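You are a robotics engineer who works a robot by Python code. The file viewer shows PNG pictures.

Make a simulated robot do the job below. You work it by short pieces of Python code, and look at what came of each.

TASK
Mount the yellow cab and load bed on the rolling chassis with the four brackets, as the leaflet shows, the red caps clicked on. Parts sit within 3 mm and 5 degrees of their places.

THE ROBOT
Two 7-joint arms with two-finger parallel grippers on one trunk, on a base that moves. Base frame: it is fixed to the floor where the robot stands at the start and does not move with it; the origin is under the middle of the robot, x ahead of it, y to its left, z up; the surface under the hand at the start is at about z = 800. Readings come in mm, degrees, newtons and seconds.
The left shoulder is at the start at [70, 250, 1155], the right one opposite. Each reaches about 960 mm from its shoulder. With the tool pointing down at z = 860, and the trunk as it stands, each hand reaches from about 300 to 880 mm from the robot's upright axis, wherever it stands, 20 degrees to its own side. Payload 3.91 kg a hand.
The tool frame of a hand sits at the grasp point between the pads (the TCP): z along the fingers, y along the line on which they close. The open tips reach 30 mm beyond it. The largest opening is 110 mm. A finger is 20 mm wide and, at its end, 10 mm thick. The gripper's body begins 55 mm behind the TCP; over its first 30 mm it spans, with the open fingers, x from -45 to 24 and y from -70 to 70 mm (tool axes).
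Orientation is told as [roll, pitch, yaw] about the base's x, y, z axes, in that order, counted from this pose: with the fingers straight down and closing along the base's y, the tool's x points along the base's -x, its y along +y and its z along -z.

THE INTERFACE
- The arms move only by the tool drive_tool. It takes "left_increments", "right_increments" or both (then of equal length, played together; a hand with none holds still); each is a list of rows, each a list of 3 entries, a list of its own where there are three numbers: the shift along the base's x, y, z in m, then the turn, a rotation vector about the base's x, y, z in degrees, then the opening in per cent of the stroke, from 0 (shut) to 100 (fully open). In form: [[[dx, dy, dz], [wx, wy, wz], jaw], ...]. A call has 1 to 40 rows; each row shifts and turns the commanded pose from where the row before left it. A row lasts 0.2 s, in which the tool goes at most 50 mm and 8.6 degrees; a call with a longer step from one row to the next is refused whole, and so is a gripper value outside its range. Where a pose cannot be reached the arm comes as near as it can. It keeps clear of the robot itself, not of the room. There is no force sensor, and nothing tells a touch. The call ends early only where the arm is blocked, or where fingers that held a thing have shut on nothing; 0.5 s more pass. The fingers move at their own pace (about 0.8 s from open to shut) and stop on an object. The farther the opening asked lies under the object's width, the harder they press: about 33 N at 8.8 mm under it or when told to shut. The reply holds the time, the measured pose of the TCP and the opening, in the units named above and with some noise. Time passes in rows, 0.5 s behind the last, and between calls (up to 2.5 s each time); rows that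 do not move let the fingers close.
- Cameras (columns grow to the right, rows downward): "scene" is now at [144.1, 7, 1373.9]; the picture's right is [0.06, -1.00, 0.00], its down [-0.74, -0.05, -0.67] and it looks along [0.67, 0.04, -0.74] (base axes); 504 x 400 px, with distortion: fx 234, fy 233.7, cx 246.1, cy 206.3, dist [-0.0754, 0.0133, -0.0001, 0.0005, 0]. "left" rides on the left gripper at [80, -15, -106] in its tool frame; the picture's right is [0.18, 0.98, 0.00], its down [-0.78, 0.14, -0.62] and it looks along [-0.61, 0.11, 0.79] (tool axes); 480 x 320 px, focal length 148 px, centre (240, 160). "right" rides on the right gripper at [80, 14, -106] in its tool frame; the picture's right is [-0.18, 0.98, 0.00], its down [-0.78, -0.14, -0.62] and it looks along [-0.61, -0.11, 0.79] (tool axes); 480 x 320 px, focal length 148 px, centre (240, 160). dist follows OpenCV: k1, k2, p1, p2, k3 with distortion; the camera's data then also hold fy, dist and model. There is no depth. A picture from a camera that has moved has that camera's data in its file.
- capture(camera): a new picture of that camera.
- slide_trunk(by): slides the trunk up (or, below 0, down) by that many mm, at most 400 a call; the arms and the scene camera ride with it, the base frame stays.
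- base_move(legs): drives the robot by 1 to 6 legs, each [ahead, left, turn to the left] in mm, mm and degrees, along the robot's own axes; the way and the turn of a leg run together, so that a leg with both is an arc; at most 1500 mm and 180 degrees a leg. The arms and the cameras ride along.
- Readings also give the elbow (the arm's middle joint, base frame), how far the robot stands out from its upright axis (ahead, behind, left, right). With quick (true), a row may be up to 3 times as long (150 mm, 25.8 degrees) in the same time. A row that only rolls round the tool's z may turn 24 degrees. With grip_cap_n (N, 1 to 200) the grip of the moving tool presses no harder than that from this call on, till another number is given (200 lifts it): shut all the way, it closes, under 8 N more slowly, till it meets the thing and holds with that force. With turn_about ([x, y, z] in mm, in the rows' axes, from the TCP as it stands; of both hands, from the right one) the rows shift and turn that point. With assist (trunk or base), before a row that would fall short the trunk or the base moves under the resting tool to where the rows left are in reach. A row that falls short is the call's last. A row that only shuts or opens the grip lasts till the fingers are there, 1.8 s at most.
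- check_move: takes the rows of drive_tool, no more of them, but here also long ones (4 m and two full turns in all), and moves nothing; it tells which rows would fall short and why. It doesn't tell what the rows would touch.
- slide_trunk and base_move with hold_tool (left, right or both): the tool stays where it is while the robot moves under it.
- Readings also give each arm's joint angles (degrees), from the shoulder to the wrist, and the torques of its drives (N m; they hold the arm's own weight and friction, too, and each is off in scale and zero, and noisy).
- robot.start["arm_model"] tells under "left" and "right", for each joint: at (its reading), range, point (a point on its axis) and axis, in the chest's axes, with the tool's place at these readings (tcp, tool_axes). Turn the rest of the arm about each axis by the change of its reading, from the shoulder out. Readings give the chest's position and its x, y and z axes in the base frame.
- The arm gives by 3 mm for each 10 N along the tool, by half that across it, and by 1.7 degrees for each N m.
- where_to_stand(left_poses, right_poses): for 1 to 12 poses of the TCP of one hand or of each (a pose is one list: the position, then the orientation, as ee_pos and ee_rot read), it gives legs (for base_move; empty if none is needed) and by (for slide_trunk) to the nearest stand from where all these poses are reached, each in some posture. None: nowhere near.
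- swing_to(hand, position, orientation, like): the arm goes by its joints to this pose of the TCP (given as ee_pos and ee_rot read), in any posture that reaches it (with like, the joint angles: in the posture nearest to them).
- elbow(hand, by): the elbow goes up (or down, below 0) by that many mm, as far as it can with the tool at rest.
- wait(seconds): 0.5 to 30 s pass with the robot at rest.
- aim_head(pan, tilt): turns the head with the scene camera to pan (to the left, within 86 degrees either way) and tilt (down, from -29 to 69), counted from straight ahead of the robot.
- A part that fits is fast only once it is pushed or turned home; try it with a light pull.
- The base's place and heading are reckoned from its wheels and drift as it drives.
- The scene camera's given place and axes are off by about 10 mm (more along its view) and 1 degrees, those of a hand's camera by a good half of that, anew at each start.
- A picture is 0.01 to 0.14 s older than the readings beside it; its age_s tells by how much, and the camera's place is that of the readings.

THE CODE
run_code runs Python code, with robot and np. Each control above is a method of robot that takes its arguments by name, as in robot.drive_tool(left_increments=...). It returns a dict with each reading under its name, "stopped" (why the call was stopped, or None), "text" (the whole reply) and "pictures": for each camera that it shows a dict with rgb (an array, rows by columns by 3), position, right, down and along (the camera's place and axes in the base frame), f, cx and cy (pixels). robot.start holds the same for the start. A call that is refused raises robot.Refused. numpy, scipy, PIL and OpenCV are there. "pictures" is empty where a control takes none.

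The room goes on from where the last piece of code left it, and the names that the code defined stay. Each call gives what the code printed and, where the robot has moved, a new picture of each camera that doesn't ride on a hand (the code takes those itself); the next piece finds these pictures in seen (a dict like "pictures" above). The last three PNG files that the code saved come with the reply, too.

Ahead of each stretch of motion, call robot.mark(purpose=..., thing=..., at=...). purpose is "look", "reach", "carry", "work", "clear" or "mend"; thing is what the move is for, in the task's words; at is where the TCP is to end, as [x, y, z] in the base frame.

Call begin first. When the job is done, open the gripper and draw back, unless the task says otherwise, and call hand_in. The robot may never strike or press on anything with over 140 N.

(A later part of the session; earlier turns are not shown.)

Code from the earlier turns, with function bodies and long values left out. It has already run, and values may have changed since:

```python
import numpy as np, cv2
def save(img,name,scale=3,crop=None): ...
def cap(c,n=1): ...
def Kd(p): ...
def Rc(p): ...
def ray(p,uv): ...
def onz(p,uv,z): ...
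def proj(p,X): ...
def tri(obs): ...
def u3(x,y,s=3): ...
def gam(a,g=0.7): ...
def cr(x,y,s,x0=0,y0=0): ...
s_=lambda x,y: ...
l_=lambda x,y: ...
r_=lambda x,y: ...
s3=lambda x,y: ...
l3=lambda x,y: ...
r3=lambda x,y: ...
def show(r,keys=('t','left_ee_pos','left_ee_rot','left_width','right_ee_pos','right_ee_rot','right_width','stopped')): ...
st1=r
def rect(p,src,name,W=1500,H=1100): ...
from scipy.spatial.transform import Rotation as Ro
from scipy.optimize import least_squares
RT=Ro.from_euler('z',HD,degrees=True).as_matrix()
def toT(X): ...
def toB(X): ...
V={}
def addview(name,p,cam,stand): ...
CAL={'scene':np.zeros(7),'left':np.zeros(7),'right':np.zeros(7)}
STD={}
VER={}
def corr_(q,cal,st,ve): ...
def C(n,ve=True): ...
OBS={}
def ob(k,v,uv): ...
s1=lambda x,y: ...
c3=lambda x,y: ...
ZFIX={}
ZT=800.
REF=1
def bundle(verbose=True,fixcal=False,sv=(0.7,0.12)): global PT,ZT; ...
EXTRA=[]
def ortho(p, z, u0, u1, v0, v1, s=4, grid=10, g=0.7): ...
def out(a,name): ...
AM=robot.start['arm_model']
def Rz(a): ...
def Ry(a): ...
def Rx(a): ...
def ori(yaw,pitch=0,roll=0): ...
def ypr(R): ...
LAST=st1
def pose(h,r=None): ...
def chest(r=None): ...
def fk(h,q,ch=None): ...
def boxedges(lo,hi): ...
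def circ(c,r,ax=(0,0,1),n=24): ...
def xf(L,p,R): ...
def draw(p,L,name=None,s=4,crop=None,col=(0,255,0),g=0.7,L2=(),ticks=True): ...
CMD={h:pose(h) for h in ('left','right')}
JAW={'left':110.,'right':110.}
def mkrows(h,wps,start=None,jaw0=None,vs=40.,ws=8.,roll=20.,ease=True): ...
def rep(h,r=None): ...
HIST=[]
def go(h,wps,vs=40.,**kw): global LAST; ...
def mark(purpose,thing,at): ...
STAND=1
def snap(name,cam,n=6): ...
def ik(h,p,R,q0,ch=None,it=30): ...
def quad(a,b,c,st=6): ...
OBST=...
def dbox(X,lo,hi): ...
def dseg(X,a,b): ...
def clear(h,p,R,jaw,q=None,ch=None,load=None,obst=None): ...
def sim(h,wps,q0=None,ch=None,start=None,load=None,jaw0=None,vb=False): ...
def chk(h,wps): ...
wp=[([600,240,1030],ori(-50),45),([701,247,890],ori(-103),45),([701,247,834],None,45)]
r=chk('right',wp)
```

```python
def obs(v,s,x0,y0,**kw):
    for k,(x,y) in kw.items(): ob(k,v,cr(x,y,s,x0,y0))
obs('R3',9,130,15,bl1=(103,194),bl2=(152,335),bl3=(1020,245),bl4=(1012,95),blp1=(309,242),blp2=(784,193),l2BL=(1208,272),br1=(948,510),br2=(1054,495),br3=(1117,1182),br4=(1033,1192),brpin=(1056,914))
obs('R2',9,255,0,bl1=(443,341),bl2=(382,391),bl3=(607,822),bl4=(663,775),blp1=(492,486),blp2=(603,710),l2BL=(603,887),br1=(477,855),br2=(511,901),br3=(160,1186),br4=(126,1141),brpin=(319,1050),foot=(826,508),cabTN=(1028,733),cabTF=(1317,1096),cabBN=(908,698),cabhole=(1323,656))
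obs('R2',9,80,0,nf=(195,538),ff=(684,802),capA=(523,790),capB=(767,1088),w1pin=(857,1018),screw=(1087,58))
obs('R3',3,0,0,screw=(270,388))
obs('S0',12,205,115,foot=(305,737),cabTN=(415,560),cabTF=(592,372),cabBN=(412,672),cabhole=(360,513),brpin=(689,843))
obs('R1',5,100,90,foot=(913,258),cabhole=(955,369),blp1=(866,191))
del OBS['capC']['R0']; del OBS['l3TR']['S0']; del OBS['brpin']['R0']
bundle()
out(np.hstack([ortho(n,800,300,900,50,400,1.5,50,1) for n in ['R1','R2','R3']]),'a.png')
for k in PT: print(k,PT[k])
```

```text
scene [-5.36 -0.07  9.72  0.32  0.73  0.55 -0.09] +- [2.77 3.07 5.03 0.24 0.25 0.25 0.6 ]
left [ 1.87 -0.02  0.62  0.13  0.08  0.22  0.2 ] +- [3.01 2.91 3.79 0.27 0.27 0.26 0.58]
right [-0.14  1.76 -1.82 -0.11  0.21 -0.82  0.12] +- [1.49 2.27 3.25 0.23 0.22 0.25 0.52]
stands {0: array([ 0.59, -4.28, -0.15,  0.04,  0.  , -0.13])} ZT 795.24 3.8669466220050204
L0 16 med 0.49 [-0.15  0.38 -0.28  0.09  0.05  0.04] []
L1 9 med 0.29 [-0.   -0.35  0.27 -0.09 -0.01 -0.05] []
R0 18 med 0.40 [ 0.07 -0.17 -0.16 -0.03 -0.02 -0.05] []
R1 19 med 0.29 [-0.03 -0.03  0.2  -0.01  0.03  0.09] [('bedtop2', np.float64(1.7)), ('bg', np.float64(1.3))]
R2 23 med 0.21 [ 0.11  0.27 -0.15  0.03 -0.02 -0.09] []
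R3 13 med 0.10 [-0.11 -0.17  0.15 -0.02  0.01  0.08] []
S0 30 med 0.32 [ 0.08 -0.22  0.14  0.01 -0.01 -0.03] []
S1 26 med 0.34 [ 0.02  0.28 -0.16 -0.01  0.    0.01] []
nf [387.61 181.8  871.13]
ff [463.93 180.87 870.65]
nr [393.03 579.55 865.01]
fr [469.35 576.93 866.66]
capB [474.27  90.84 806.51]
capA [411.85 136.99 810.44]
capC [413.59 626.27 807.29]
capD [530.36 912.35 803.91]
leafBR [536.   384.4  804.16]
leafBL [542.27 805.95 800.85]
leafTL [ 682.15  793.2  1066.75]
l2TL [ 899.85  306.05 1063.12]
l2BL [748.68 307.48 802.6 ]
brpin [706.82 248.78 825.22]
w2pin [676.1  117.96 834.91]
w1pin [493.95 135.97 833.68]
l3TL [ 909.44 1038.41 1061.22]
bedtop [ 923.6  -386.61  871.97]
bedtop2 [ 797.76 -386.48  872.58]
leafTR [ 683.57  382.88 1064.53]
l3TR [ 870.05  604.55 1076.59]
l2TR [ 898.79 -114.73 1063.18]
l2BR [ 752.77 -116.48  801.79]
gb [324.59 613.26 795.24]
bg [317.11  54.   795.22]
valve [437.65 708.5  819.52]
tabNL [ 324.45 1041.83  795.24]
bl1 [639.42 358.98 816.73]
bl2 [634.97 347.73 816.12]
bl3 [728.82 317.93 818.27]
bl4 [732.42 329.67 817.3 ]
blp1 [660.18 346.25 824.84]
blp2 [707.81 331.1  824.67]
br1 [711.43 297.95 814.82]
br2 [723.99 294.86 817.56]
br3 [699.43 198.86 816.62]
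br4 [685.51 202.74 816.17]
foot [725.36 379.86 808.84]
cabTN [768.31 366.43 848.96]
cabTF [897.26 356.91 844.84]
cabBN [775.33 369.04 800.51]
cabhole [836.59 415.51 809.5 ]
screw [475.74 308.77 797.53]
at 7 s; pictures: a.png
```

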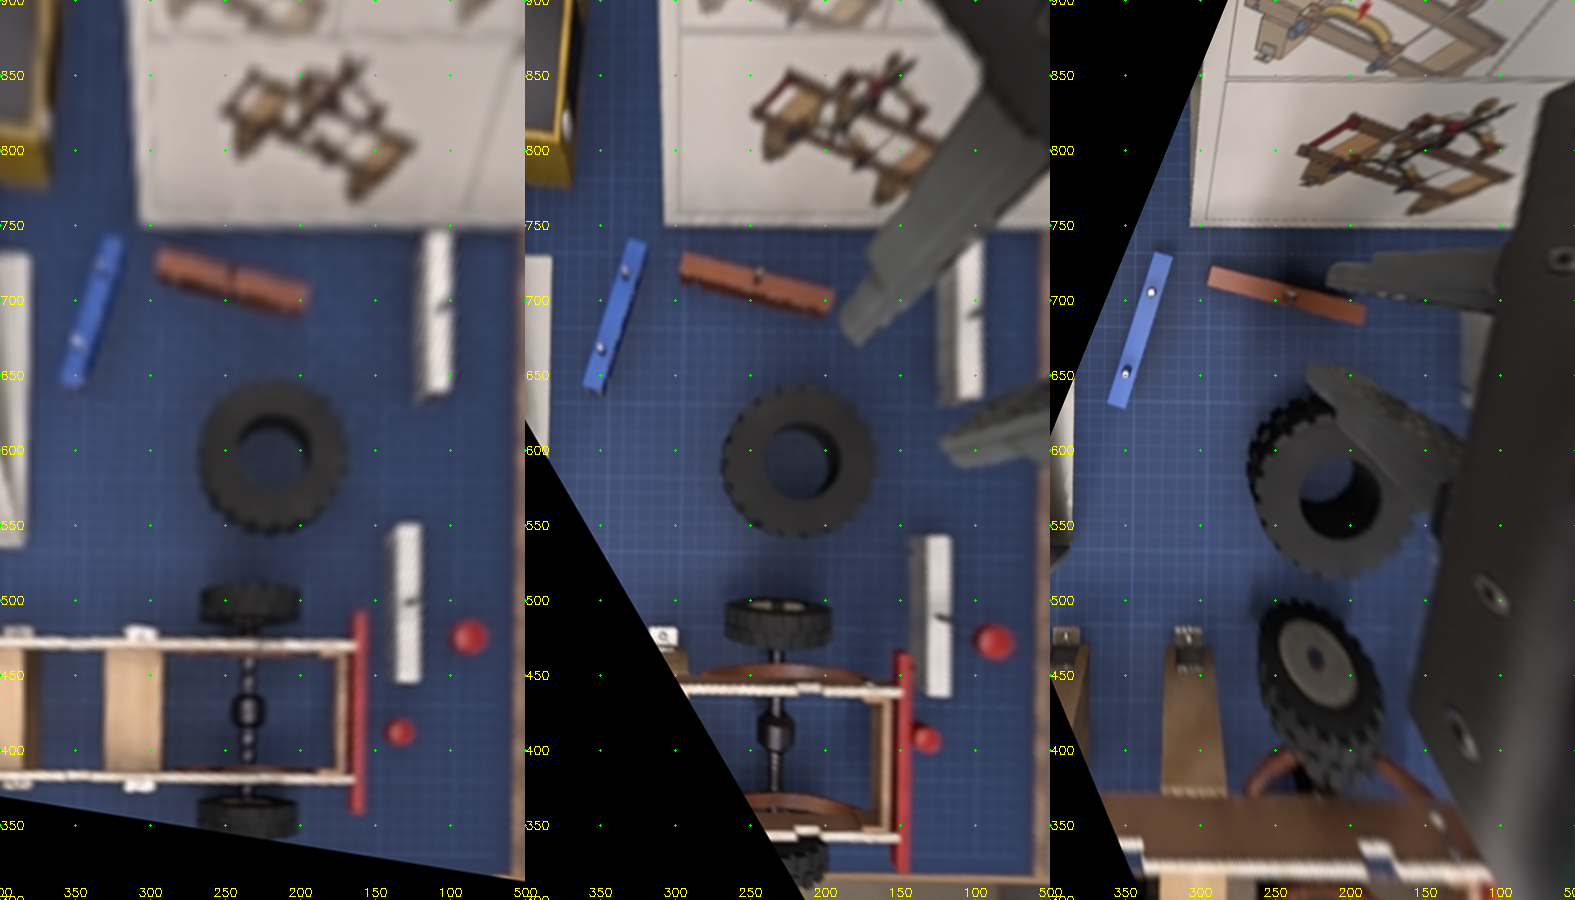

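```python
from scipy.ndimage import gaussian_filter,gaussian_filter1d,binary_erosion
def matmask(p):
    a=cv2.GaussianBlur(p['rgb'],(0,0),.7); hsv=cv2.cvtColor(a,cv2.COLOR_RGB2HSV).astype(int)
    m=(hsv[...,0]>104)&(hsv[...,0]<120)&(hsv[...,1]>70)&(hsv[...,1]<175)&(hsv[...,2]>35)&(hsv[...,2]<175)
    return binary_erosion(m,iterations=2)
def hp(p):
    m=matmask(p).astype(np.float32); g=np.log(p['rgb'].astype(np.float32).mean(2)+5)
    b=gaussian_filter(g*m,2.5)/(gaussian_filter(m,2.5)+1e-6)
    return (np.clip(g-b,-.1,.15)*m).astype(np.float32),m
def orthohp(n,u0,u1,v0,v1,s=2):
    p=C(n); h,m=hp(p); q=dict(p); q['rgb']=np.repeat(np.clip(128+h*1500,0,255).astype(np.uint8)[...,None],3,2)
    return ortho(q,ZT,u0,u1,v0,v1,s,50,1)
ZT=799
out(np.hstack([orthohp(n,450,800,150,400,2) for n in ['R1','R2','R3']]),'a.png')
def prof(n,u0,u1,v0,v1,hm=None,p=None,G=None):
    p=p or C(n); h,m=hm or hp(p)
    us=np.arange(u0,u1,.5);vs=np.arange(v0,v1,.5); uu,vv=np.meshgrid(us,vs,indexing='ij')
    X=np.c_[uu.ravel(),vv.ravel(),np.full(uu.size,ZT)]
    if G is not None: X=gridX(X[:,:2],G,ZT)
    uv=proj(p,X).astype(np.float32)
    f=lambda a:cv2.remap(a,uv[:,0].reshape(uu.shape),uv[:,1].reshape(uu.shape),cv2.INTER_CUBIC)
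    return us,vs,f(h),np.clip(f(m),0,1)
from scipy.signal import find_peaks
for n,b in [('R3',(500,740,270,370)),('R3',(620,700,150,380)),('R2',(500,850,270,370)),('R2',(620,700,150,380)),('R1',(320,850,270,370)),('S1',(320,850,270,370)),('S1',(322,380,60,610))]:
    us,vs,H,M=prof(n,*b)
    if b[1]-b[0]>200: pr=H.sum(1)/(M.sum(1)+5); ax=us
    else: pr=H.sum(0)/(M.sum(0)+5); ax=vs
    pk,_=find_peaks(pr,prominence=.004); print(n,[(float(ax[i]),round(float(pr[i])*100,1)) for i in pk])
```

```text
R3 [(502.0, 2.7), (512.5, 2.5), (522.5, 2.8), (532.5, 5.6), (542.5, 2.5), (552.0, 2.8), (562.0, 2.8), (572.0, 2.5), (582.0, 5.0), (592.5, 3.0), (602.5, 3.2), (612.0, 3.1), (622.0, 3.2), (632.0, 8.0), (642.0, 3.4), (652.0, 3.7), (657.0, -0.8), (662.0, 3.8), (667.5, -0.7), (672.0, 3.4), (682.0, 6.8), (692.0, 4.0), (696.0, -0.6), (702.0, 2.8), (707.0, -0.7), (712.0, 3.5), (717.5, -0.7), (722.0, 3.9), (731.5, 8.4), (737.5, -0.6)]
R3 [(155.0, 2.0), (165.0, 2.4), (175.5, 2.4), (185.5, 2.0), (195.0, 5.1), (205.0, 2.3), (215.0, 2.4), (225.0, 2.3), (235.0, 2.0), (244.5, 4.7), (254.5, 3.2), (265.0, 3.7), (274.5, 4.3), (285.0, 4.3), (295.0, 8.8), (300.5, -0.9), (304.5, 4.6), (309.5, -0.4), (314.5, 4.3), (319.5, -0.4), (324.5, 4.5), (330.0, -0.4), (334.5, 3.8), (340.0, -0.5), (344.5, 6.6), (349.0, 0.1), (350.5, -0.4), (354.0, 4.3), (359.5, -0.2), (364.0, 5.0), (369.0, 0.1), (374.5, 5.7)]
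R2 [(502.0, 3.0), (512.5, 2.5), (522.5, 2.9), (532.5, 5.6), (542.0, 2.7), (552.0, 2.7), (562.0, 2.6), (572.0, 2.1), (582.0, 4.5), (592.5, 2.3), (602.5, 2.5), (612.0, 2.7), (621.5, 2.4), (631.5, 5.7), (642.0, 2.3), (652.0, 2.0), (662.0, 2.3), (671.5, 2.0), (681.5, 5.0), (691.0, 2.0), (701.5, 1.5), (712.5, 1.8), (721.5, 3.1), (732.0, 4.2), (741.0, 1.8), (751.5, 1.6), (761.0, 2.2), (771.5, 1.5), (781.0, 3.6), (791.5, 2.0), (801.0, 1.2), (811.0, 1.1), (821.0, 1.0), (831.0, 2.6), (841.0, 0.9)]
R2 [(155.0, 2.1), (164.5, 2.0), (175.5, 1.6), (185.0, 1.3), (194.5, 4.4), (204.5, 1.0), (215.0, 1.9), (225.0, 1.9), (234.5, 1.6), (244.5, 4.0), (255.0, 1.8), (265.0, 2.2), (274.5, 2.7), (285.0, 2.8), (295.0, 6.7), (304.5, 3.1), (314.5, 2.8), (325.0, 3.8), (335.0, 2.6), (344.5, 6.7), (351.0, 1.0), (355.0, 1.8), (359.0, -0.8), (364.5, 3.3), (374.0, 4.0)]
R1 [(352.0, 1.4), (361.5, 1.6), (371.5, 1.0), (375.5, 0.6), (394.0, 2.3), (403.0, 1.1), (413.0, 0.6), (422.5, 1.5), (432.5, 3.2), (442.5, 1.0), (452.5, 0.6), (460.5, 0.6), (481.5, 1.6), (491.0, 0.3), (501.0, 1.2), (512.0, 1.3), (522.5, 1.6), (532.0, 3.3), (542.5, 1.3), (552.5, 1.3), (562.0, 1.1), (571.5, 0.7), (581.5, 2.6), (591.5, 0.4), (601.0, 1.0), (611.0, 0.8), (620.5, 0.4), (630.5, 2.1), (652.0, 1.1), (662.0, 0.8), (682.0, 1.8), (702.0, -0.1), (731.5, 1.1), (781.5, 1.4), (832.5, 1.2)]
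S1 [(322.5, 5.1), (332.0, 5.6), (342.0, 3.0), (351.5, 2.7), (361.5, 2.2), (371.5, 2.0), (381.5, 4.6), (392.0, 0.7), (404.0, 1.6), (431.0, 5.2), (441.5, 0.6), (452.0, 0.6), (462.5, 1.3), (471.5, 2.4), (481.5, 3.0), (489.0, 1.4), (513.5, 1.5), (521.0, 2.0), (532.0, 5.2), (542.5, 1.2), (551.5, 1.0), (560.5, 1.4), (571.5, 1.4), (582.0, 3.6), (592.5, 0.6), (601.0, 0.8), (611.5, 1.9), (620.5, 1.3), (631.0, 4.1), (642.0, -0.7), (662.0, 1.2), (671.5, 0.7), (682.5, 1.0), (693.5, 0.5), (719.0, -0.3), (732.0, 2.1), (741.5, 2.2), (762.5, -1.2), (781.5, 1.1), (803.0, -0.3), (814.0, -0.1), (832.0, 0.7)]
S1 [(63.5, 2.4), (78.0, 2.9), (88.0, 2.2), (98.0, 5.1), (108.5, 2.5), (118.0, 2.5), (128.0, 2.2), (138.0, 2.1), (148.0, 4.7), (158.0, 2.4), (167.5, 2.1), (178.5, 2.3), (188.0, 2.9), (197.5, 4.3), (208.5, 1.1), (219.5, -0.1), (228.0, 1.9), (238.0, 0.1), (247.5, 3.1), (258.5, 0.6), (267.5, 0.8), (278.0, 2.6), (288.0, 2.7), (298.0, 4.8), (307.0, 1.3), (318.0, 3.1), (328.5, 0.4), (337.0, 3.5), (348.5, 4.1), (358.0, 0.9), (367.5, 4.8), (378.5, 1.2), (387.0, 1.5), (398.0, 5.8), (407.5, 1.6), (417.0, 2.0), (428.0, 2.7), (437.5, 1.9), (447.0, 4.3), (457.5, 0.1), (467.5, 0.6), (478.0, 1.2), (488.0, 0.2), (497.0, 4.3), (508.5, 0.0), (517.0, -0.2), (527.0, 2.7), (537.5, 2.2), (547.5, 4.8), (557.5, 2.0), (567.0, 2.1), (577.5, 2.0), (587.0, 1.6), (597.0, 4.4), (603.5, 4.2)]
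at 7 s; pictures: a.png
```

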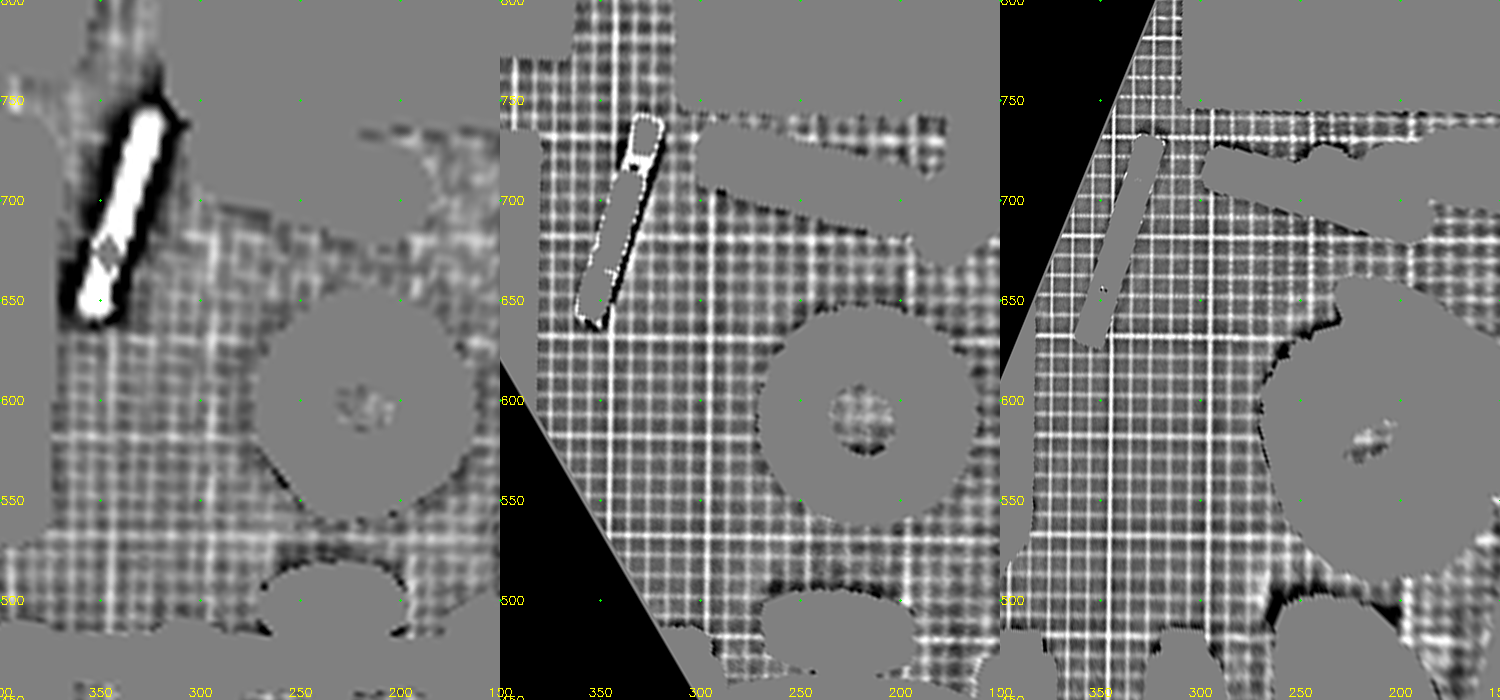

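```python
GR=np.array([0,0,-0.6,0.])   # du,dv,angle,scale %
G0=np.array([532.,296.])
def gridX(ab,G,z):
    d=(np.array(ab,float)-G0)*(1+G[3]/100)@Rz(G[2])[:2,:2].T+G0+G[:2]
    return np.c_[d,np.full(len(d),z)]
GOBS={}
def findgrid(n,rng=7,half=20,step=30):
    p=C(n); hm=hp(p); AB=[];UV=[]
    for a in np.arange(352,900,step):
        for b in np.arange(96,600,step):
            X=gridX([[a,b],[a+1,b],[a,b+1]],GR,ZT); uv=proj(p,X); Hh,Ww=p['rgb'].shape[:2]
            if not(5<uv[0,0]<Ww-5 and 5<uv[0,1]<Hh-5): continue
            Jm=np.linalg.inv((uv[1:]-uv[0]).T); fp=np.linalg.norm(Jm,axis=1)
            if fp.max()>3.6: continue
            us,vs,H,M=prof(n,a-half-5,a+half+5,b-half-5,b+half+5,hm,p,GR)
            if M.mean()<.45: continue
            offs=[];cen=[]
            for k,(ax,g0) in enumerate(((us,532),(vs,296))):
                w=M.sum(1-k); pr=H.sum(1-k)/(w+1); sg=max(.7,.75*fp[k]); ds=np.arange(-rng,rng+.01,.1)
                x=ax[None,:]-g0-ds[:,None]
                t=np.exp(-.5*(((x+5)%10-5)/sg)**2)+1.1*np.exp(-.5*(((x+25)%50-25)/sg)**2)
                t=t-gaussian_filter1d(t,2*2.5*fp[k],axis=1); t-=(t*w).sum(1,keepdims=True)/w.sum(); q=pr-(pr*w).sum()/w.sum()
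                c=(t*q*w).sum(1)/np.sqrt((t*t*w).sum(1)*(q*q*w).sum()+1e-12); i=c.argmax()
                if c[i]<.7 or i in(0,len(ds)-1): break
                offs.append(ds[i]); cen.append((ax*w).sum()/w.sum())
            else:
                AB.append(np.array(cen)-offs); UV.append(proj(p,gridX([cen],GR,ZT))[0])
    GOBS[n]=(np.array(AB).reshape(-1,2),np.array(UV).reshape(-1,2)); return len(AB)
import scipy.sparse as sp, scipy.sparse.linalg as spl
def bundle(verbose=True,sv=(0.7,0.12),only=None):
    global ZT,PT,GR
    keys=[k for k in OBS if len(OBS[k])>=2]
    views=sorted({v for k in keys for v in OBS[k]}|{v for v in GOBS if len(GOBS[v][0])})
    stands=sorted({V[v]['stand'] for v in views}-{REF})
    cams=list(CAL)
    x0=[CAL[c] for c in cams]+[STD.get(s,np.zeros(6)) for s in stands]+[VER.get(v,np.zeros(6)) for v in views]+[GR,[ZT]]
    sig=[[8,8,12,1,1,1,.5],[4,4,6,.6,.6,.6,.5],[4,4,6,.6,.6,.6,.5]]+[[15,15,.5,.1,.1,1]]*len(stands)+[[sv[0]]*3+[sv[1]]*3]*len(views)+[[10,10,2,.1],[10]]
    x0=np.concatenate(x0); sig=np.concatenate(sig); n0=len(x0); mean=np.zeros(n0); mean[-1]=800
    Cs={v:C(v) for v in views}
    X0=np.array([tri([(Cs[v],uv) for v,uv in OBS[k].items()])[0] if k not in ZFIX else np.mean([onz(Cs[v],uv,ZT+ZFIX[k]) for v,uv in OBS[k].items()],0) for k in keys])
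    idx={v:np.array([i for i,k in enumerate(keys) if v in OBS[k]],int) for v in views}
    gob={v:GOBS.get(v,(np.zeros((0,2)),np.zeros((0,2)))) for v in views}
    uvs={v:np.vstack([np.array([OBS[keys[i]][v] for i in idx[v]]).reshape(-1,2),gob[v][1]]) for v in views}
    wts={v:np.r_[np.full(len(idx[v]),1/.5),np.full(len(gob[v][0]),1/.2)] for v in views}
    zi=[i for i,k in enumerate(keys) if k in ZFIX]; zh=np.array([ZFIX[keys[i]] for i in zi])
    os_=21; ov=os_+6*len(stands)
    def pr_(x,X,j,v):
        q=V[v]; ci=cams.index(q['cam'])
        st=x[os_+6*stands.index(q['stand']):][:6] if q['stand'] in stands else None
        return proj(corr_(q,x[7*ci:7*ci+7],st,x[ov+6*j:ov+6*j+6]),np.vstack([X[idx[v]],gridX(gob[v][0],x[-5:-1],x[-1])]))
    def cols(j,v):
        q=V[v]; ci=cams.index(q['cam']); c=list(range(7*ci,7*ci+7))+list(range(ov+6*j,ov+6*j+6))+list(range(n0-5,n0))
        if q['stand'] in stands: c+=list(range(os_+6*stands.index(q['stand']),os_+6*stands.index(q['stand'])+6))
        return c
    x=x0.copy(); X=X0.copy(); N=n0+3*len(keys)
    for it in range(8):
        I=[];J=[];D=[];res=[];row=0; errs={}
        for j,v in enumerate(views):
            ii=idx[v]; u=pr_(x,X,j,v); e=u-uvs[v]; errs[v]=e
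            w=wts[v]/np.sqrt(1+(np.linalg.norm(e,axis=1)*wts[v]/(2.0 if it>1 else 20))**2); w=np.repeat(w,2)
            m=e.size; rr=row+np.arange(m)
            for c in cols(j,v):
                y=x.copy(); y[c]+=1e-3
                I.append(rr);J.append(np.full(m,c));D.append(w*((pr_(y,X,j,v)-u)/1e-3).ravel())
            for a in range(3):
                k=2*len(ii); I.append(rr[:k]);J.append(np.repeat(n0+3*ii+a,2));D.append((w*((pr_(x,X+1e-3*np.eye(3)[a],j,v)-u)/1e-3).ravel())[:k])
            res.append(w*e.ravel()); row+=m
        I.append(row+np.arange(n0));J.append(np.arange(n0));D.append(1/sig);res.append((x-mean)/sig);row+=n0
        if zi:
            rr=row+np.arange(len(zi)); I+= [rr,rr]; J+=[n0+3*np.array(zi)+2,np.full(len(zi),n0-1)]; D+=[np.full(len(zi),1/.3),np.full(len(zi),-1/.3)]
            res.append((X[zi,2]-x[-1]-zh)/.3); row+=len(zi)
        for fn in EXTRA:
            g=lambda x:fn({c:x[7*i:7*i+7] for i,c in enumerate(cams)})
            e=g(x); rr=row+np.arange(len(e))
            for c in range(21):
                y=x.copy();y[c]+=1e-3; I.append(rr);J.append(np.full(len(e),c));D.append((g(y)-e)/1e-3)
            res.append(e);row+=len(e)
        A=sp.csr_matrix((np.concatenate(D),(np.concatenate(I),np.concatenate(J))),shape=(row,N)); b=np.concatenate(res)
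        H=(A.T@A+1e-6*sp.eye(N)).tocsc(); lu=spl.splu(H); d=-lu.solve(A.T@b)
        x+=d[:n0]; X+=d[n0:].reshape(-1,3)
    sd=np.sqrt([lu.solve(np.eye(N,1,-i).ravel())[i] for i in list(range(21))+[n0-1]])
    for i,c in enumerate(cams): CAL[c]=x[7*i:7*i+7].copy()
    for i,s in enumerate(stands): STD[s]=x[os_+6*i:os_+6*i+6].copy()
    for j,v in enumerate(views): VER[v]=x[ov+6*j:ov+6*j+6].copy()
    ZT=x[-1]; GR=x[-5:-1].copy(); PT={k:X[i] for i,k in enumerate(keys)}
    if verbose:
        for i,c in enumerate(cams): print(c,CAL[c],'+-',sd[7*i:7*i+7])
        print('stands',STD,'ZT',round(ZT,2),round(sd[-1],2),'grid',GR)
        for v in (only or views):
            if v not in errs: continue
            n=np.linalg.norm(errs[v],axis=1); k=len(idx[v])
            print(v,k,len(n)-k,'med %.2f grid %.2f'%(np.median(n[:k]) if k else 0,np.median(n[k:]) if len(n)>k else 0),VER[v],[(keys[idx[v][i]],round(float(n[i]),1)) for i in np.where(n[:k]>1.3)[0]])
print([findgrid(n) for n in V])
bundle()
print([findgrid(n,3) for n in V])
bundle()
for k in PT: print(k,PT[k])
```

```text
[24, 24, 30, 47, 17, 47, 72, 41, 52, 43]
scene [-4.89 -1.1  14.46  0.18  0.61  0.59 -0.7 ] +- [2.01 2.3  2.97 0.08 0.19 0.2  0.21]
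left [ 2.65 -0.54  1.05  0.13  0.23  0.27 -0.04] +- [1.11 2.74 3.4  0.15 0.19 0.23 0.28]
right [-0.75  2.1  -2.25  0.1   0.42 -0.76  0.42] +- [0.98 2.01 2.64 0.08 0.17 0.22 0.13]
stands {0: array([ 1.64, -4.76, -0.11,  0.05, -0.03, -0.08])} ZT 797.35 3.21 grid [-0.25  0.61 -0.59 -0.02]
L0 16 24 med 0.53 grid 0.12 [-0.09  0.53 -0.36  0.06  0.03  0.03] []
L1 9 17 med 0.29 grid 0.19 [-0.12 -0.45  0.34 -0.05  0.01 -0.03] []
R0 18 30 med 0.47 grid 0.12 [ 0.01 -0.39  0.35  0.    0.01  0.  ] [('nr', 2.3)]
R1 19 47 med 0.37 grid 0.15 [ 0.16  0.31  0.27  0.01 -0.03  0.06] [('bedtop', 1.5), ('bedtop2', 1.3), ('bg', 2.0)]
R2 23 72 med 0.23 grid 0.09 [-0.11  0.05 -0.61 -0.03 -0.03 -0.  ] []
R3 13 52 med 0.13 grid 0.12 [ 0.05 -0.12  0.05  0.07 -0.   -0.02] []
S0 30 24 med 0.29 grid 0.08 [ 0.09 -0.16 -0.2   0.04 -0.01 -0.02] []
S1 26 47 med 0.28 grid 0.08 [-0.05 -0.07  0.1  -0.01  0.01  0.02] [('nr', 1.6)]
S2 0 41 med 0.00 grid 0.09 [ 0.06  0.2   0.05 -0.02  0.01 -0.01] []
S3 0 43 med 0.00 grid 0.09 [ 0.01  0.09  0.03 -0.01  0.   -0.  ] []
[26, 23, 27, 46, 17, 49, 73, 41, 52, 42]
scene [-4.93 -1.07 14.16  0.18  0.61  0.59 -0.64] +- [2.01 2.3  2.97 0.08 0.19 0.2  0.22]
left [ 2.59 -0.54  1.15  0.13  0.24  0.26 -0.05] +- [1.12 2.74 3.4  0.16 0.19 0.23 0.28]
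right [-0.69  2.03 -2.43  0.1   0.42 -0.76  0.51] +- [0.98 2.01 2.64 0.08 0.17 0.22 0.13]
stands {0: array([ 1.63, -4.71, -0.12,  0.05, -0.04, -0.09])} ZT 797.28 3.21 grid [-0.21  0.66 -0.59 -0.03]
L0 16 23 med 0.55 grid 0.10 [-0.05  0.52 -0.33  0.06  0.03  0.03] []
L1 9 17 med 0.30 grid 0.18 [-0.16 -0.43  0.31 -0.05  0.   -0.03] []
R0 18 27 med 0.44 grid 0.14 [-0.06 -0.35  0.3  -0.   -0.01  0.  ] [('nr', 2.1)]
R1 19 49 med 0.38 grid 0.14 [ 0.21  0.23  0.42  0.02 -0.02  0.06] [('bedtop', 1.5), ('bg', 1.9)]
R2 23 73 med 0.24 grid 0.09 [-0.1   0.09 -0.6  -0.03 -0.03  0.  ] []
R3 13 52 med 0.13 grid 0.10 [ 0.04 -0.13 -0.05  0.07  0.01 -0.03] []
S0 30 26 med 0.29 grid 0.08 [ 0.1  -0.19 -0.2   0.03 -0.01 -0.02] []
S1 26 46 med 0.28 grid 0.09 [-0.05 -0.03  0.07 -0.01  0.01  0.02] [('nr', 1.5)]
S2 0 41 med 0.00 grid 0.08 [ 0.08  0.22  0.08 -0.02  0.01 -0.01] []
S3 0 42 med 0.00 grid 0.09 [-0.03  0.07  0.02 -0.    0.   -0.01] []
nf [387.83 182.51 870.21]
ff [464.13 181.72 869.79]
nr [392.58 580.77 864.02]
fr [468.69 578.63 866.87]
capB [474.69  91.68 805.28]
capA [412.19 137.7  809.3 ]
capC [412.87 627.97 807.68]
capD [528.31 913.02 805.96]
leafBR [535.79 386.02 802.98]
leafBL [541.05 807.39 802.21]
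leafTL [ 679.59  791.39 1068.28]
l2TL [ 900.76  306.85 1061.53]
l2BL [749.21 308.33 801.22]
brpin [707.08 249.43 824.39]
w2pin [676.01 119.24 834.04]
w1pin [494.34 136.85 832.76]
l3TL [ 906.41 1037.24 1062.5 ]
bedtop [ 924.99 -384.97  869.71]
bedtop2 [ 798.43 -384.64  870.56]
leafTR [ 683.65  383.42 1063.58]
l3TR [ 869.18  604.9  1076.94]
l2TR [ 897.79 -112.86 1061.78]
l2BR [ 751.79 -114.73  801.31]
gb [323.1  612.91 797.33]
bg [317.23  55.66 797.24]
valve [436.58 709.94 820.74]
tabNL [ 323.11 1042.66  797.27]
bl1 [639.48 359.92 815.65]
bl2 [635.02 348.6  815.02]
bl3 [729.25 318.69 817.1 ]
bl4 [732.9  330.53 816.03]
blp1 [660.27 347.15 823.81]
blp2 [708.1  331.93 823.57]
br1 [711.76 298.61 813.79]
br2 [724.36 295.5  816.55]
br3 [699.74 199.51 815.89]
br4 [685.82 203.36 815.35]
foot [725.77 381.19 807.51]
cabTN [768.84 367.6  847.85]
cabTF [898.27 358.38 843.72]
cabBN [775.8  370.34 799.31]
cabhole [838.18 417.61 807.33]
screw [475.45 309.31 795.57]
at 7 s; pictures: none, as the robot has not moved
```

```python
def fing(w): return boxedges([-10,w/2,-55],[10,w/2+10,30])+boxedges([-10,-w/2-10,-55],[10,-w/2,30])
for n,r in (('R1',st1),('L1',st1),('S1',st1),('R0',robot.start),('L0',robot.start),('S0',robot.start)): V[n]['rd']=r
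def Cn(n): q=V[n]; return corr_(q,CAL[q['cam']],None,None)
def fv(n,h,s,crop):
    rd=V[n]['rd']; return draw(Cn(n),xf(fing(rd[h+'_width']),*pose(h,rd)),None,s,crop)
out(np.vstack([fv('R0','right',10,(165,112,320,175)),fv('R3','right',10,(165,112,320,175))]),'a.png')
out(np.hstack([fv('S3','right',14,(280,150,330,215)),fv('S2','right',14,(290,130,345,195))]),'b.png')
for n in V:
    if V[n]['cam']!='scene':
        p,R=pose(V[n]['cam'],V[n]['rd']); print(n,(V[n]['position']-p)@R,np.degrees(Ro.from_matrix(R.T@Rc(V[n])).as_rotvec()))
```

```text
L0 [  80.    -15.68 -104.87] [-31.51 -26.2   76.63]
R0 [  79.36   15.84 -104.66] [-27.6  -33.17  96.27]
L1 [  79.34  -13.81 -104.81] [-31.55 -26.28  76.62]
R1 [  81.51   15.22 -106.04] [-27.76 -32.95  96.25]
R2 [  80.76   14.65 -106.16] [-27.71 -33.03  96.12]
R3 [  80.8    13.59 -106.04] [-27.65 -32.89  96.17]
at 7 s; pictures: a.png, b.png
```

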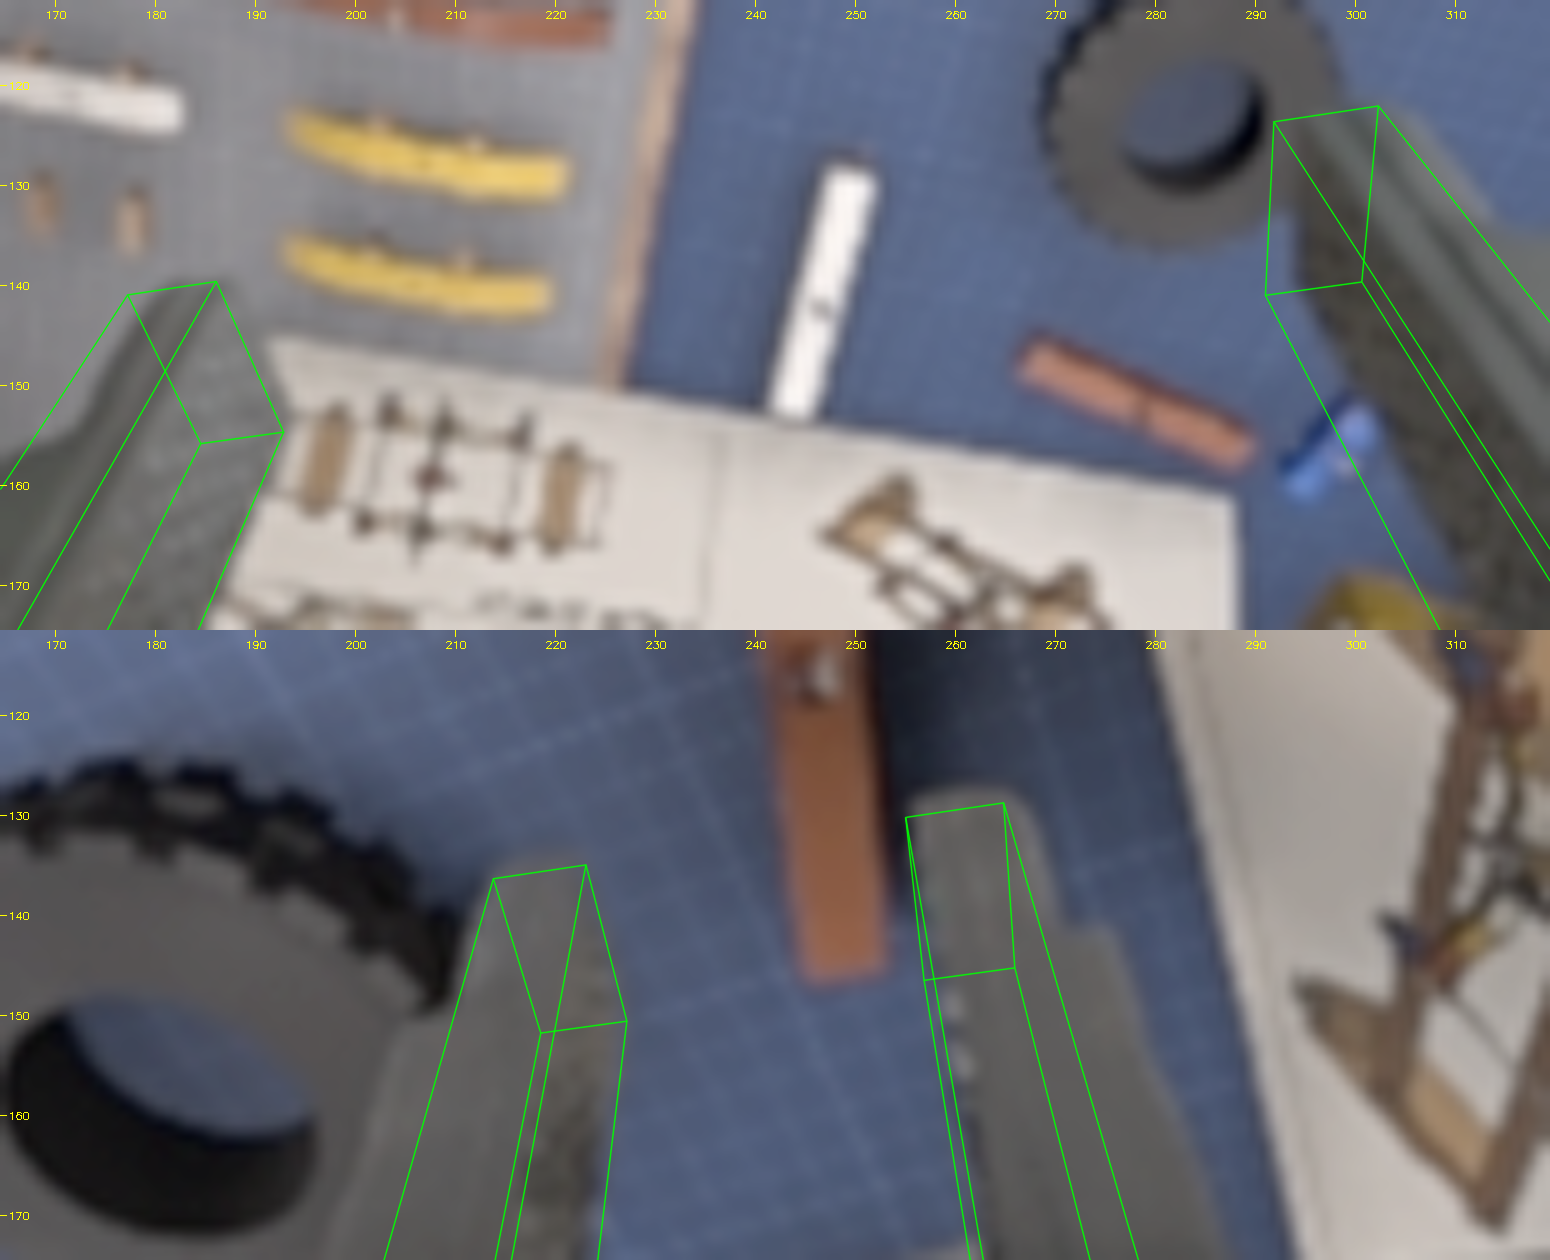

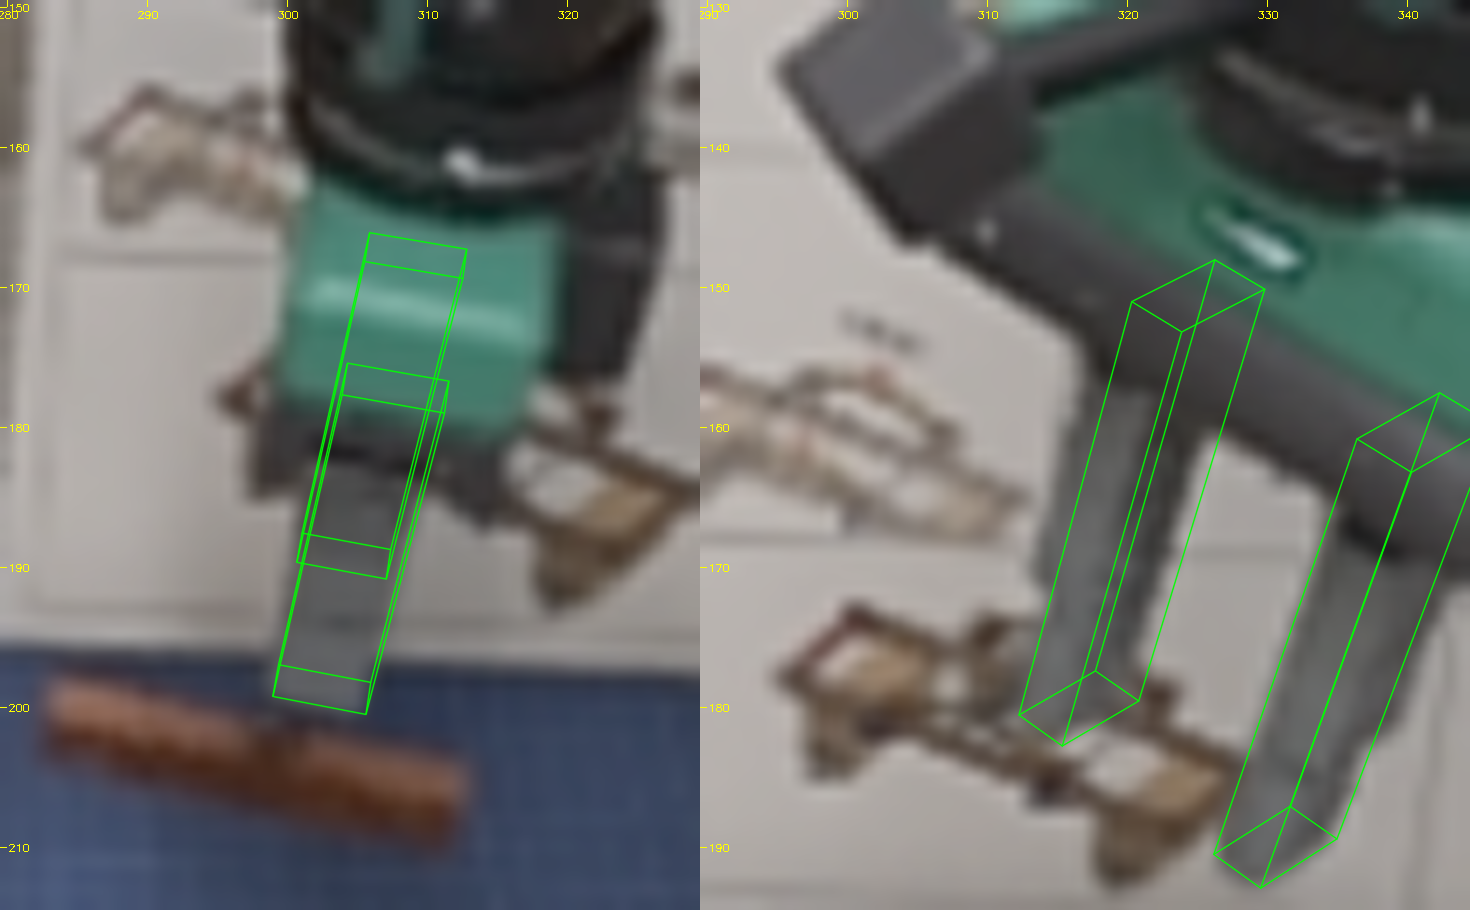

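```python
MNT={}
def setmount():
    for h,sg in (('left',-1),('right',1)):
        ns=[n for n in V if V[n]['cam']==h]
        Rs=Ro.from_matrix([pose(h,V[n]['rd'])[1].T@Rc(V[n]) for n in ns]).mean().as_matrix()
        ps=np.array([(V[n]['position']-pose(h,V[n]['rd'])[0])@pose(h,V[n]['rd'])[1] for n in ns])
        MNT[h]=(np.array([80,14.5*sg,-106.]),Rs); print(h,len(ns),ps.mean(0),ps.std(0))
setmount()
def tcp(n,raw=False):
    q=V[n]; h=q['cam']; mp,mR=MNT[h]
    if raw: c=q
    else:
        c=C(n); cal=CAL[h]; mp=mp+mR@cal[:3]; mR=mR@Ro.from_rotvec(np.radians(cal[3:6])).as_matrix()
    R=Rc(c)@mR.T; return c['position']-R@mp,R
for n in ['R1','R2','R3']: print(n,pose('right',V[n]['rd'])[0],tcp(n,1)[0],tcp(n)[0],ypr(tcp(n,1)[1]),ypr(tcp(n)[1]))
from scipy.ndimage import map_coordinates
def edgefit(model,x0,sig,views,rngs=(3,1.5,1.2),dens=2.0,minG=2.5,vb=True):
    """model(x,view)-> list of 3D segments (2x3); fits x to image edges"""
    x=np.array(x0,float); x0=x.copy(); sig=np.array(sig,float); Cs={v:C(v) for v in views}
    for rng in rngs:
        data=[]
        for v in views:
            p=Cs[v]; im=(p['rgb'].astype(np.float32)/255)**1.0*255; Hh,Ww=im.shape[:2]
            for k,sg in enumerate(model(x,v)):
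                sg=np.array(sg); e=proj(p,sg); Ln=np.linalg.norm(e[1]-e[0])
                if Ln<.5 or (e<-9e3).any(): continue
                m=max(1,int(Ln/dens)); nrm=np.array([e[0,1]-e[1,1],e[1,0]-e[0,0]])/Ln
                for t in (np.arange(m)+.5)/m:
                    u=proj(p,sg[0]+t*(sg[1]-sg[0]))
                    if not(3<u[0]<Ww-4 and 3<u[1]<Hh-4): continue
                    ds=np.arange(-rng-1,rng+1.01,.1); P_=u+ds[:,None]*nrm
                    pr=cv2.remap(im,P_[None,:,0].astype(np.float32),P_[None,:,1].astype(np.float32),cv2.INTER_CUBIC)[0]
                    g=np.linalg.norm(gaussian_filter1d(pr,4,axis=0,order=1),axis=1)*10
                    gi=g[10:-10]; i=gi.argmax()
                    if i in (0,len(gi)-1) or gi[i]<minG: continue
                    data.append((v,k,t,u+ds[10+i]*nrm,nrm))
        by={v:[d for d in data if d[0]==v] for v in views}
        def f(x):
            r=[]
            for v in views:
                if not by[v]: continue
                S=np.array(model(x,v)); k=[d[1] for d in by[v]]; t=np.array([d[2] for d in by[v]])[:,None]
                u=proj(Cs[v],S[k,0]*(1-t)+S[k,1]*t)
                r.append(((u-[d[3] for d in by[v]])*[d[4] for d in by[v]]).sum(1)/.3)
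            r=np.concatenate(r); r=np.sign(r)*np.sqrt(np.log1p(r*r))
            return np.r_[r,(x-x0)/sig]
        s=least_squares(f,x,diff_step=None,x_scale=1.); x=s.x
    if vb: print('fit',x,'+-',np.sqrt(np.diag(np.linalg.inv(s.jac.T@s.jac))),'n',len(data),'med px %.2f'%(.3*np.median(abs(s.fun[:len(data)]))))
    return x
def rectsegs(c,ang,L,W,sh=1.):
    S=np.array([[[-L/2+sh,W/2,0],[L/2-sh,W/2,0]],[[-L/2+sh,-W/2,0],[L/2-sh,-W/2,0]],[[L/2,-W/2+sh,0],[L/2,W/2-sh,0]],[[-L/2,-W/2+sh,0],[-L/2,W/2-sh,0]]])
    return S@Rz(ang).T+c
mb=lambda x,v:rectsegs(x[:3],x[3],x[4],x[5])
BR=edgefit(mb,[705.5,249.2,815.5,75.3,99,12.5],[3,3,2,3,2,1],['R2','R3'])
BL=edgefit(mb,[684.2,339.4,815.5,-17.6,99,12.5],[3,3,2,3,2,1],['R2','R3'])
out(np.hstack([draw('R3',list(mb(BR,0))+list(mb(BL,0)),None,6,(130,15,270,160)),draw('R2',list(mb(BR,0))+list(mb(BL,0)),None,6,(255,0,345,145))]),'a.png')
```

```text
left 2 [  79.67  -14.75 -104.84] [0.33 0.93 0.03]
right 4 [  80.61   14.82 -105.73] [0.78 0.83 0.62]
R1 [ 509.63  260.97 1168.  ] [ 508.14  261.82 1168.04] [ 508.4   262.17 1168.48] [ 0.28  0.08 -0.21] [ 0.34  0.06 -0.19]
R2 [ 595.24  227.96 1022.8 ] [ 594.97  228.62 1023.01] [ 594.92  228.65 1022.46] [-50.13   0.07  -0.02] [-50.13   0.03  -0.02]
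R3 [695.3  242.16 894.5 ] [694.79 243.24 894.4 ] [694.78 243.26 894.27] [-102.73   -0.31    0.14] [-102.77   -0.24    0.12]
fit [705.38 248.65 814.46  75.43  98.83  12.77] +- [0.07 0.2  0.29 0.11 0.37 0.1 ] n 132 med px 0.17
fit [684.01 339.45 814.6  -17.51  98.38  11.96] +- [0.09 0.05 0.3  0.05 0.22 0.05] n 165 med px 0.10
at 7 s; pictures: a.png
```

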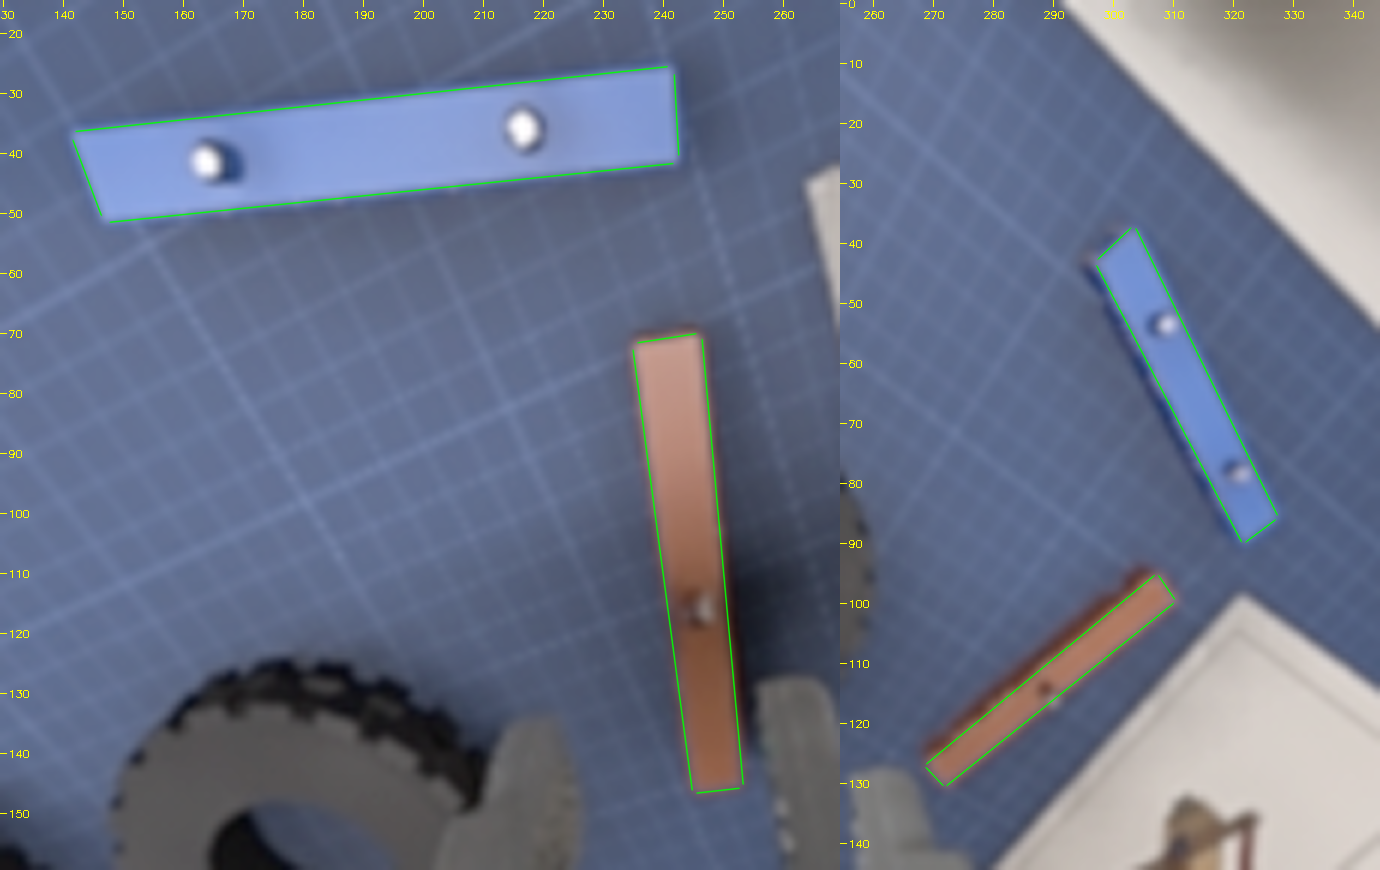

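```python
def now(h):
    p=robot.capture(camera=h)['pictures'][h]; mp,mR=MNT[h]
    R=RT.T@Rc(p)@mR.T; return toT(p['position'])-R@mp,R
def sync(h): CMD[h]=now(h); return CMD[h]
def rep(h,r=None):
    r=r or LAST; p,R=now(h)
    print(h,'t',r['t'],'pos',p,'ypr',ypr(R),'w',r[h+'_width'],'| cmd-meas',CMD[h][0]-p,np.degrees(Ro.from_matrix(CMD[h][1]@R.T).as_rotvec()),'| stopped',r['stopped'])
    print('   q',r[h+'_joint angles'],'tau',r[h+'_joint torques'],'elbow',toT(r[h+'_elbow']).round(),'chest',chest(r)[0].round())
sync('right')
mark('reach','brown bracket',[705.4,248.7,832])
go('right',[([705.4,248.7,862],ori(-104.55),30,20),([705.4,248.7,832],None,30,15)])
snap('R4','right'); snap('S4','scene')
draw('R4',mb(BR,0),'a.png',3);draw('S4',mb(BR,0),'b.png',10,(250,150,350,250));
```

```text
right t 8.4 pos [704.89 248.58 833.32] ypr [-104.63   -0.08   -0.04] w 29.4 | cmd-meas [ 0.51  0.12 -1.32] [ 0.07 -0.06  0.08] | stopped None
   q [80.7, 25.5, -94.5, 75.4, -96.3, 79.6, -24.3] tau [26.75, -1.17, 10.71, 1.78, -0.18, -0.21, -0.08] elbow [ 457.  -22. 1096.] chest [  26.  379. 1156.]
at 8 s; pictures: scene, a.png, b.png
```

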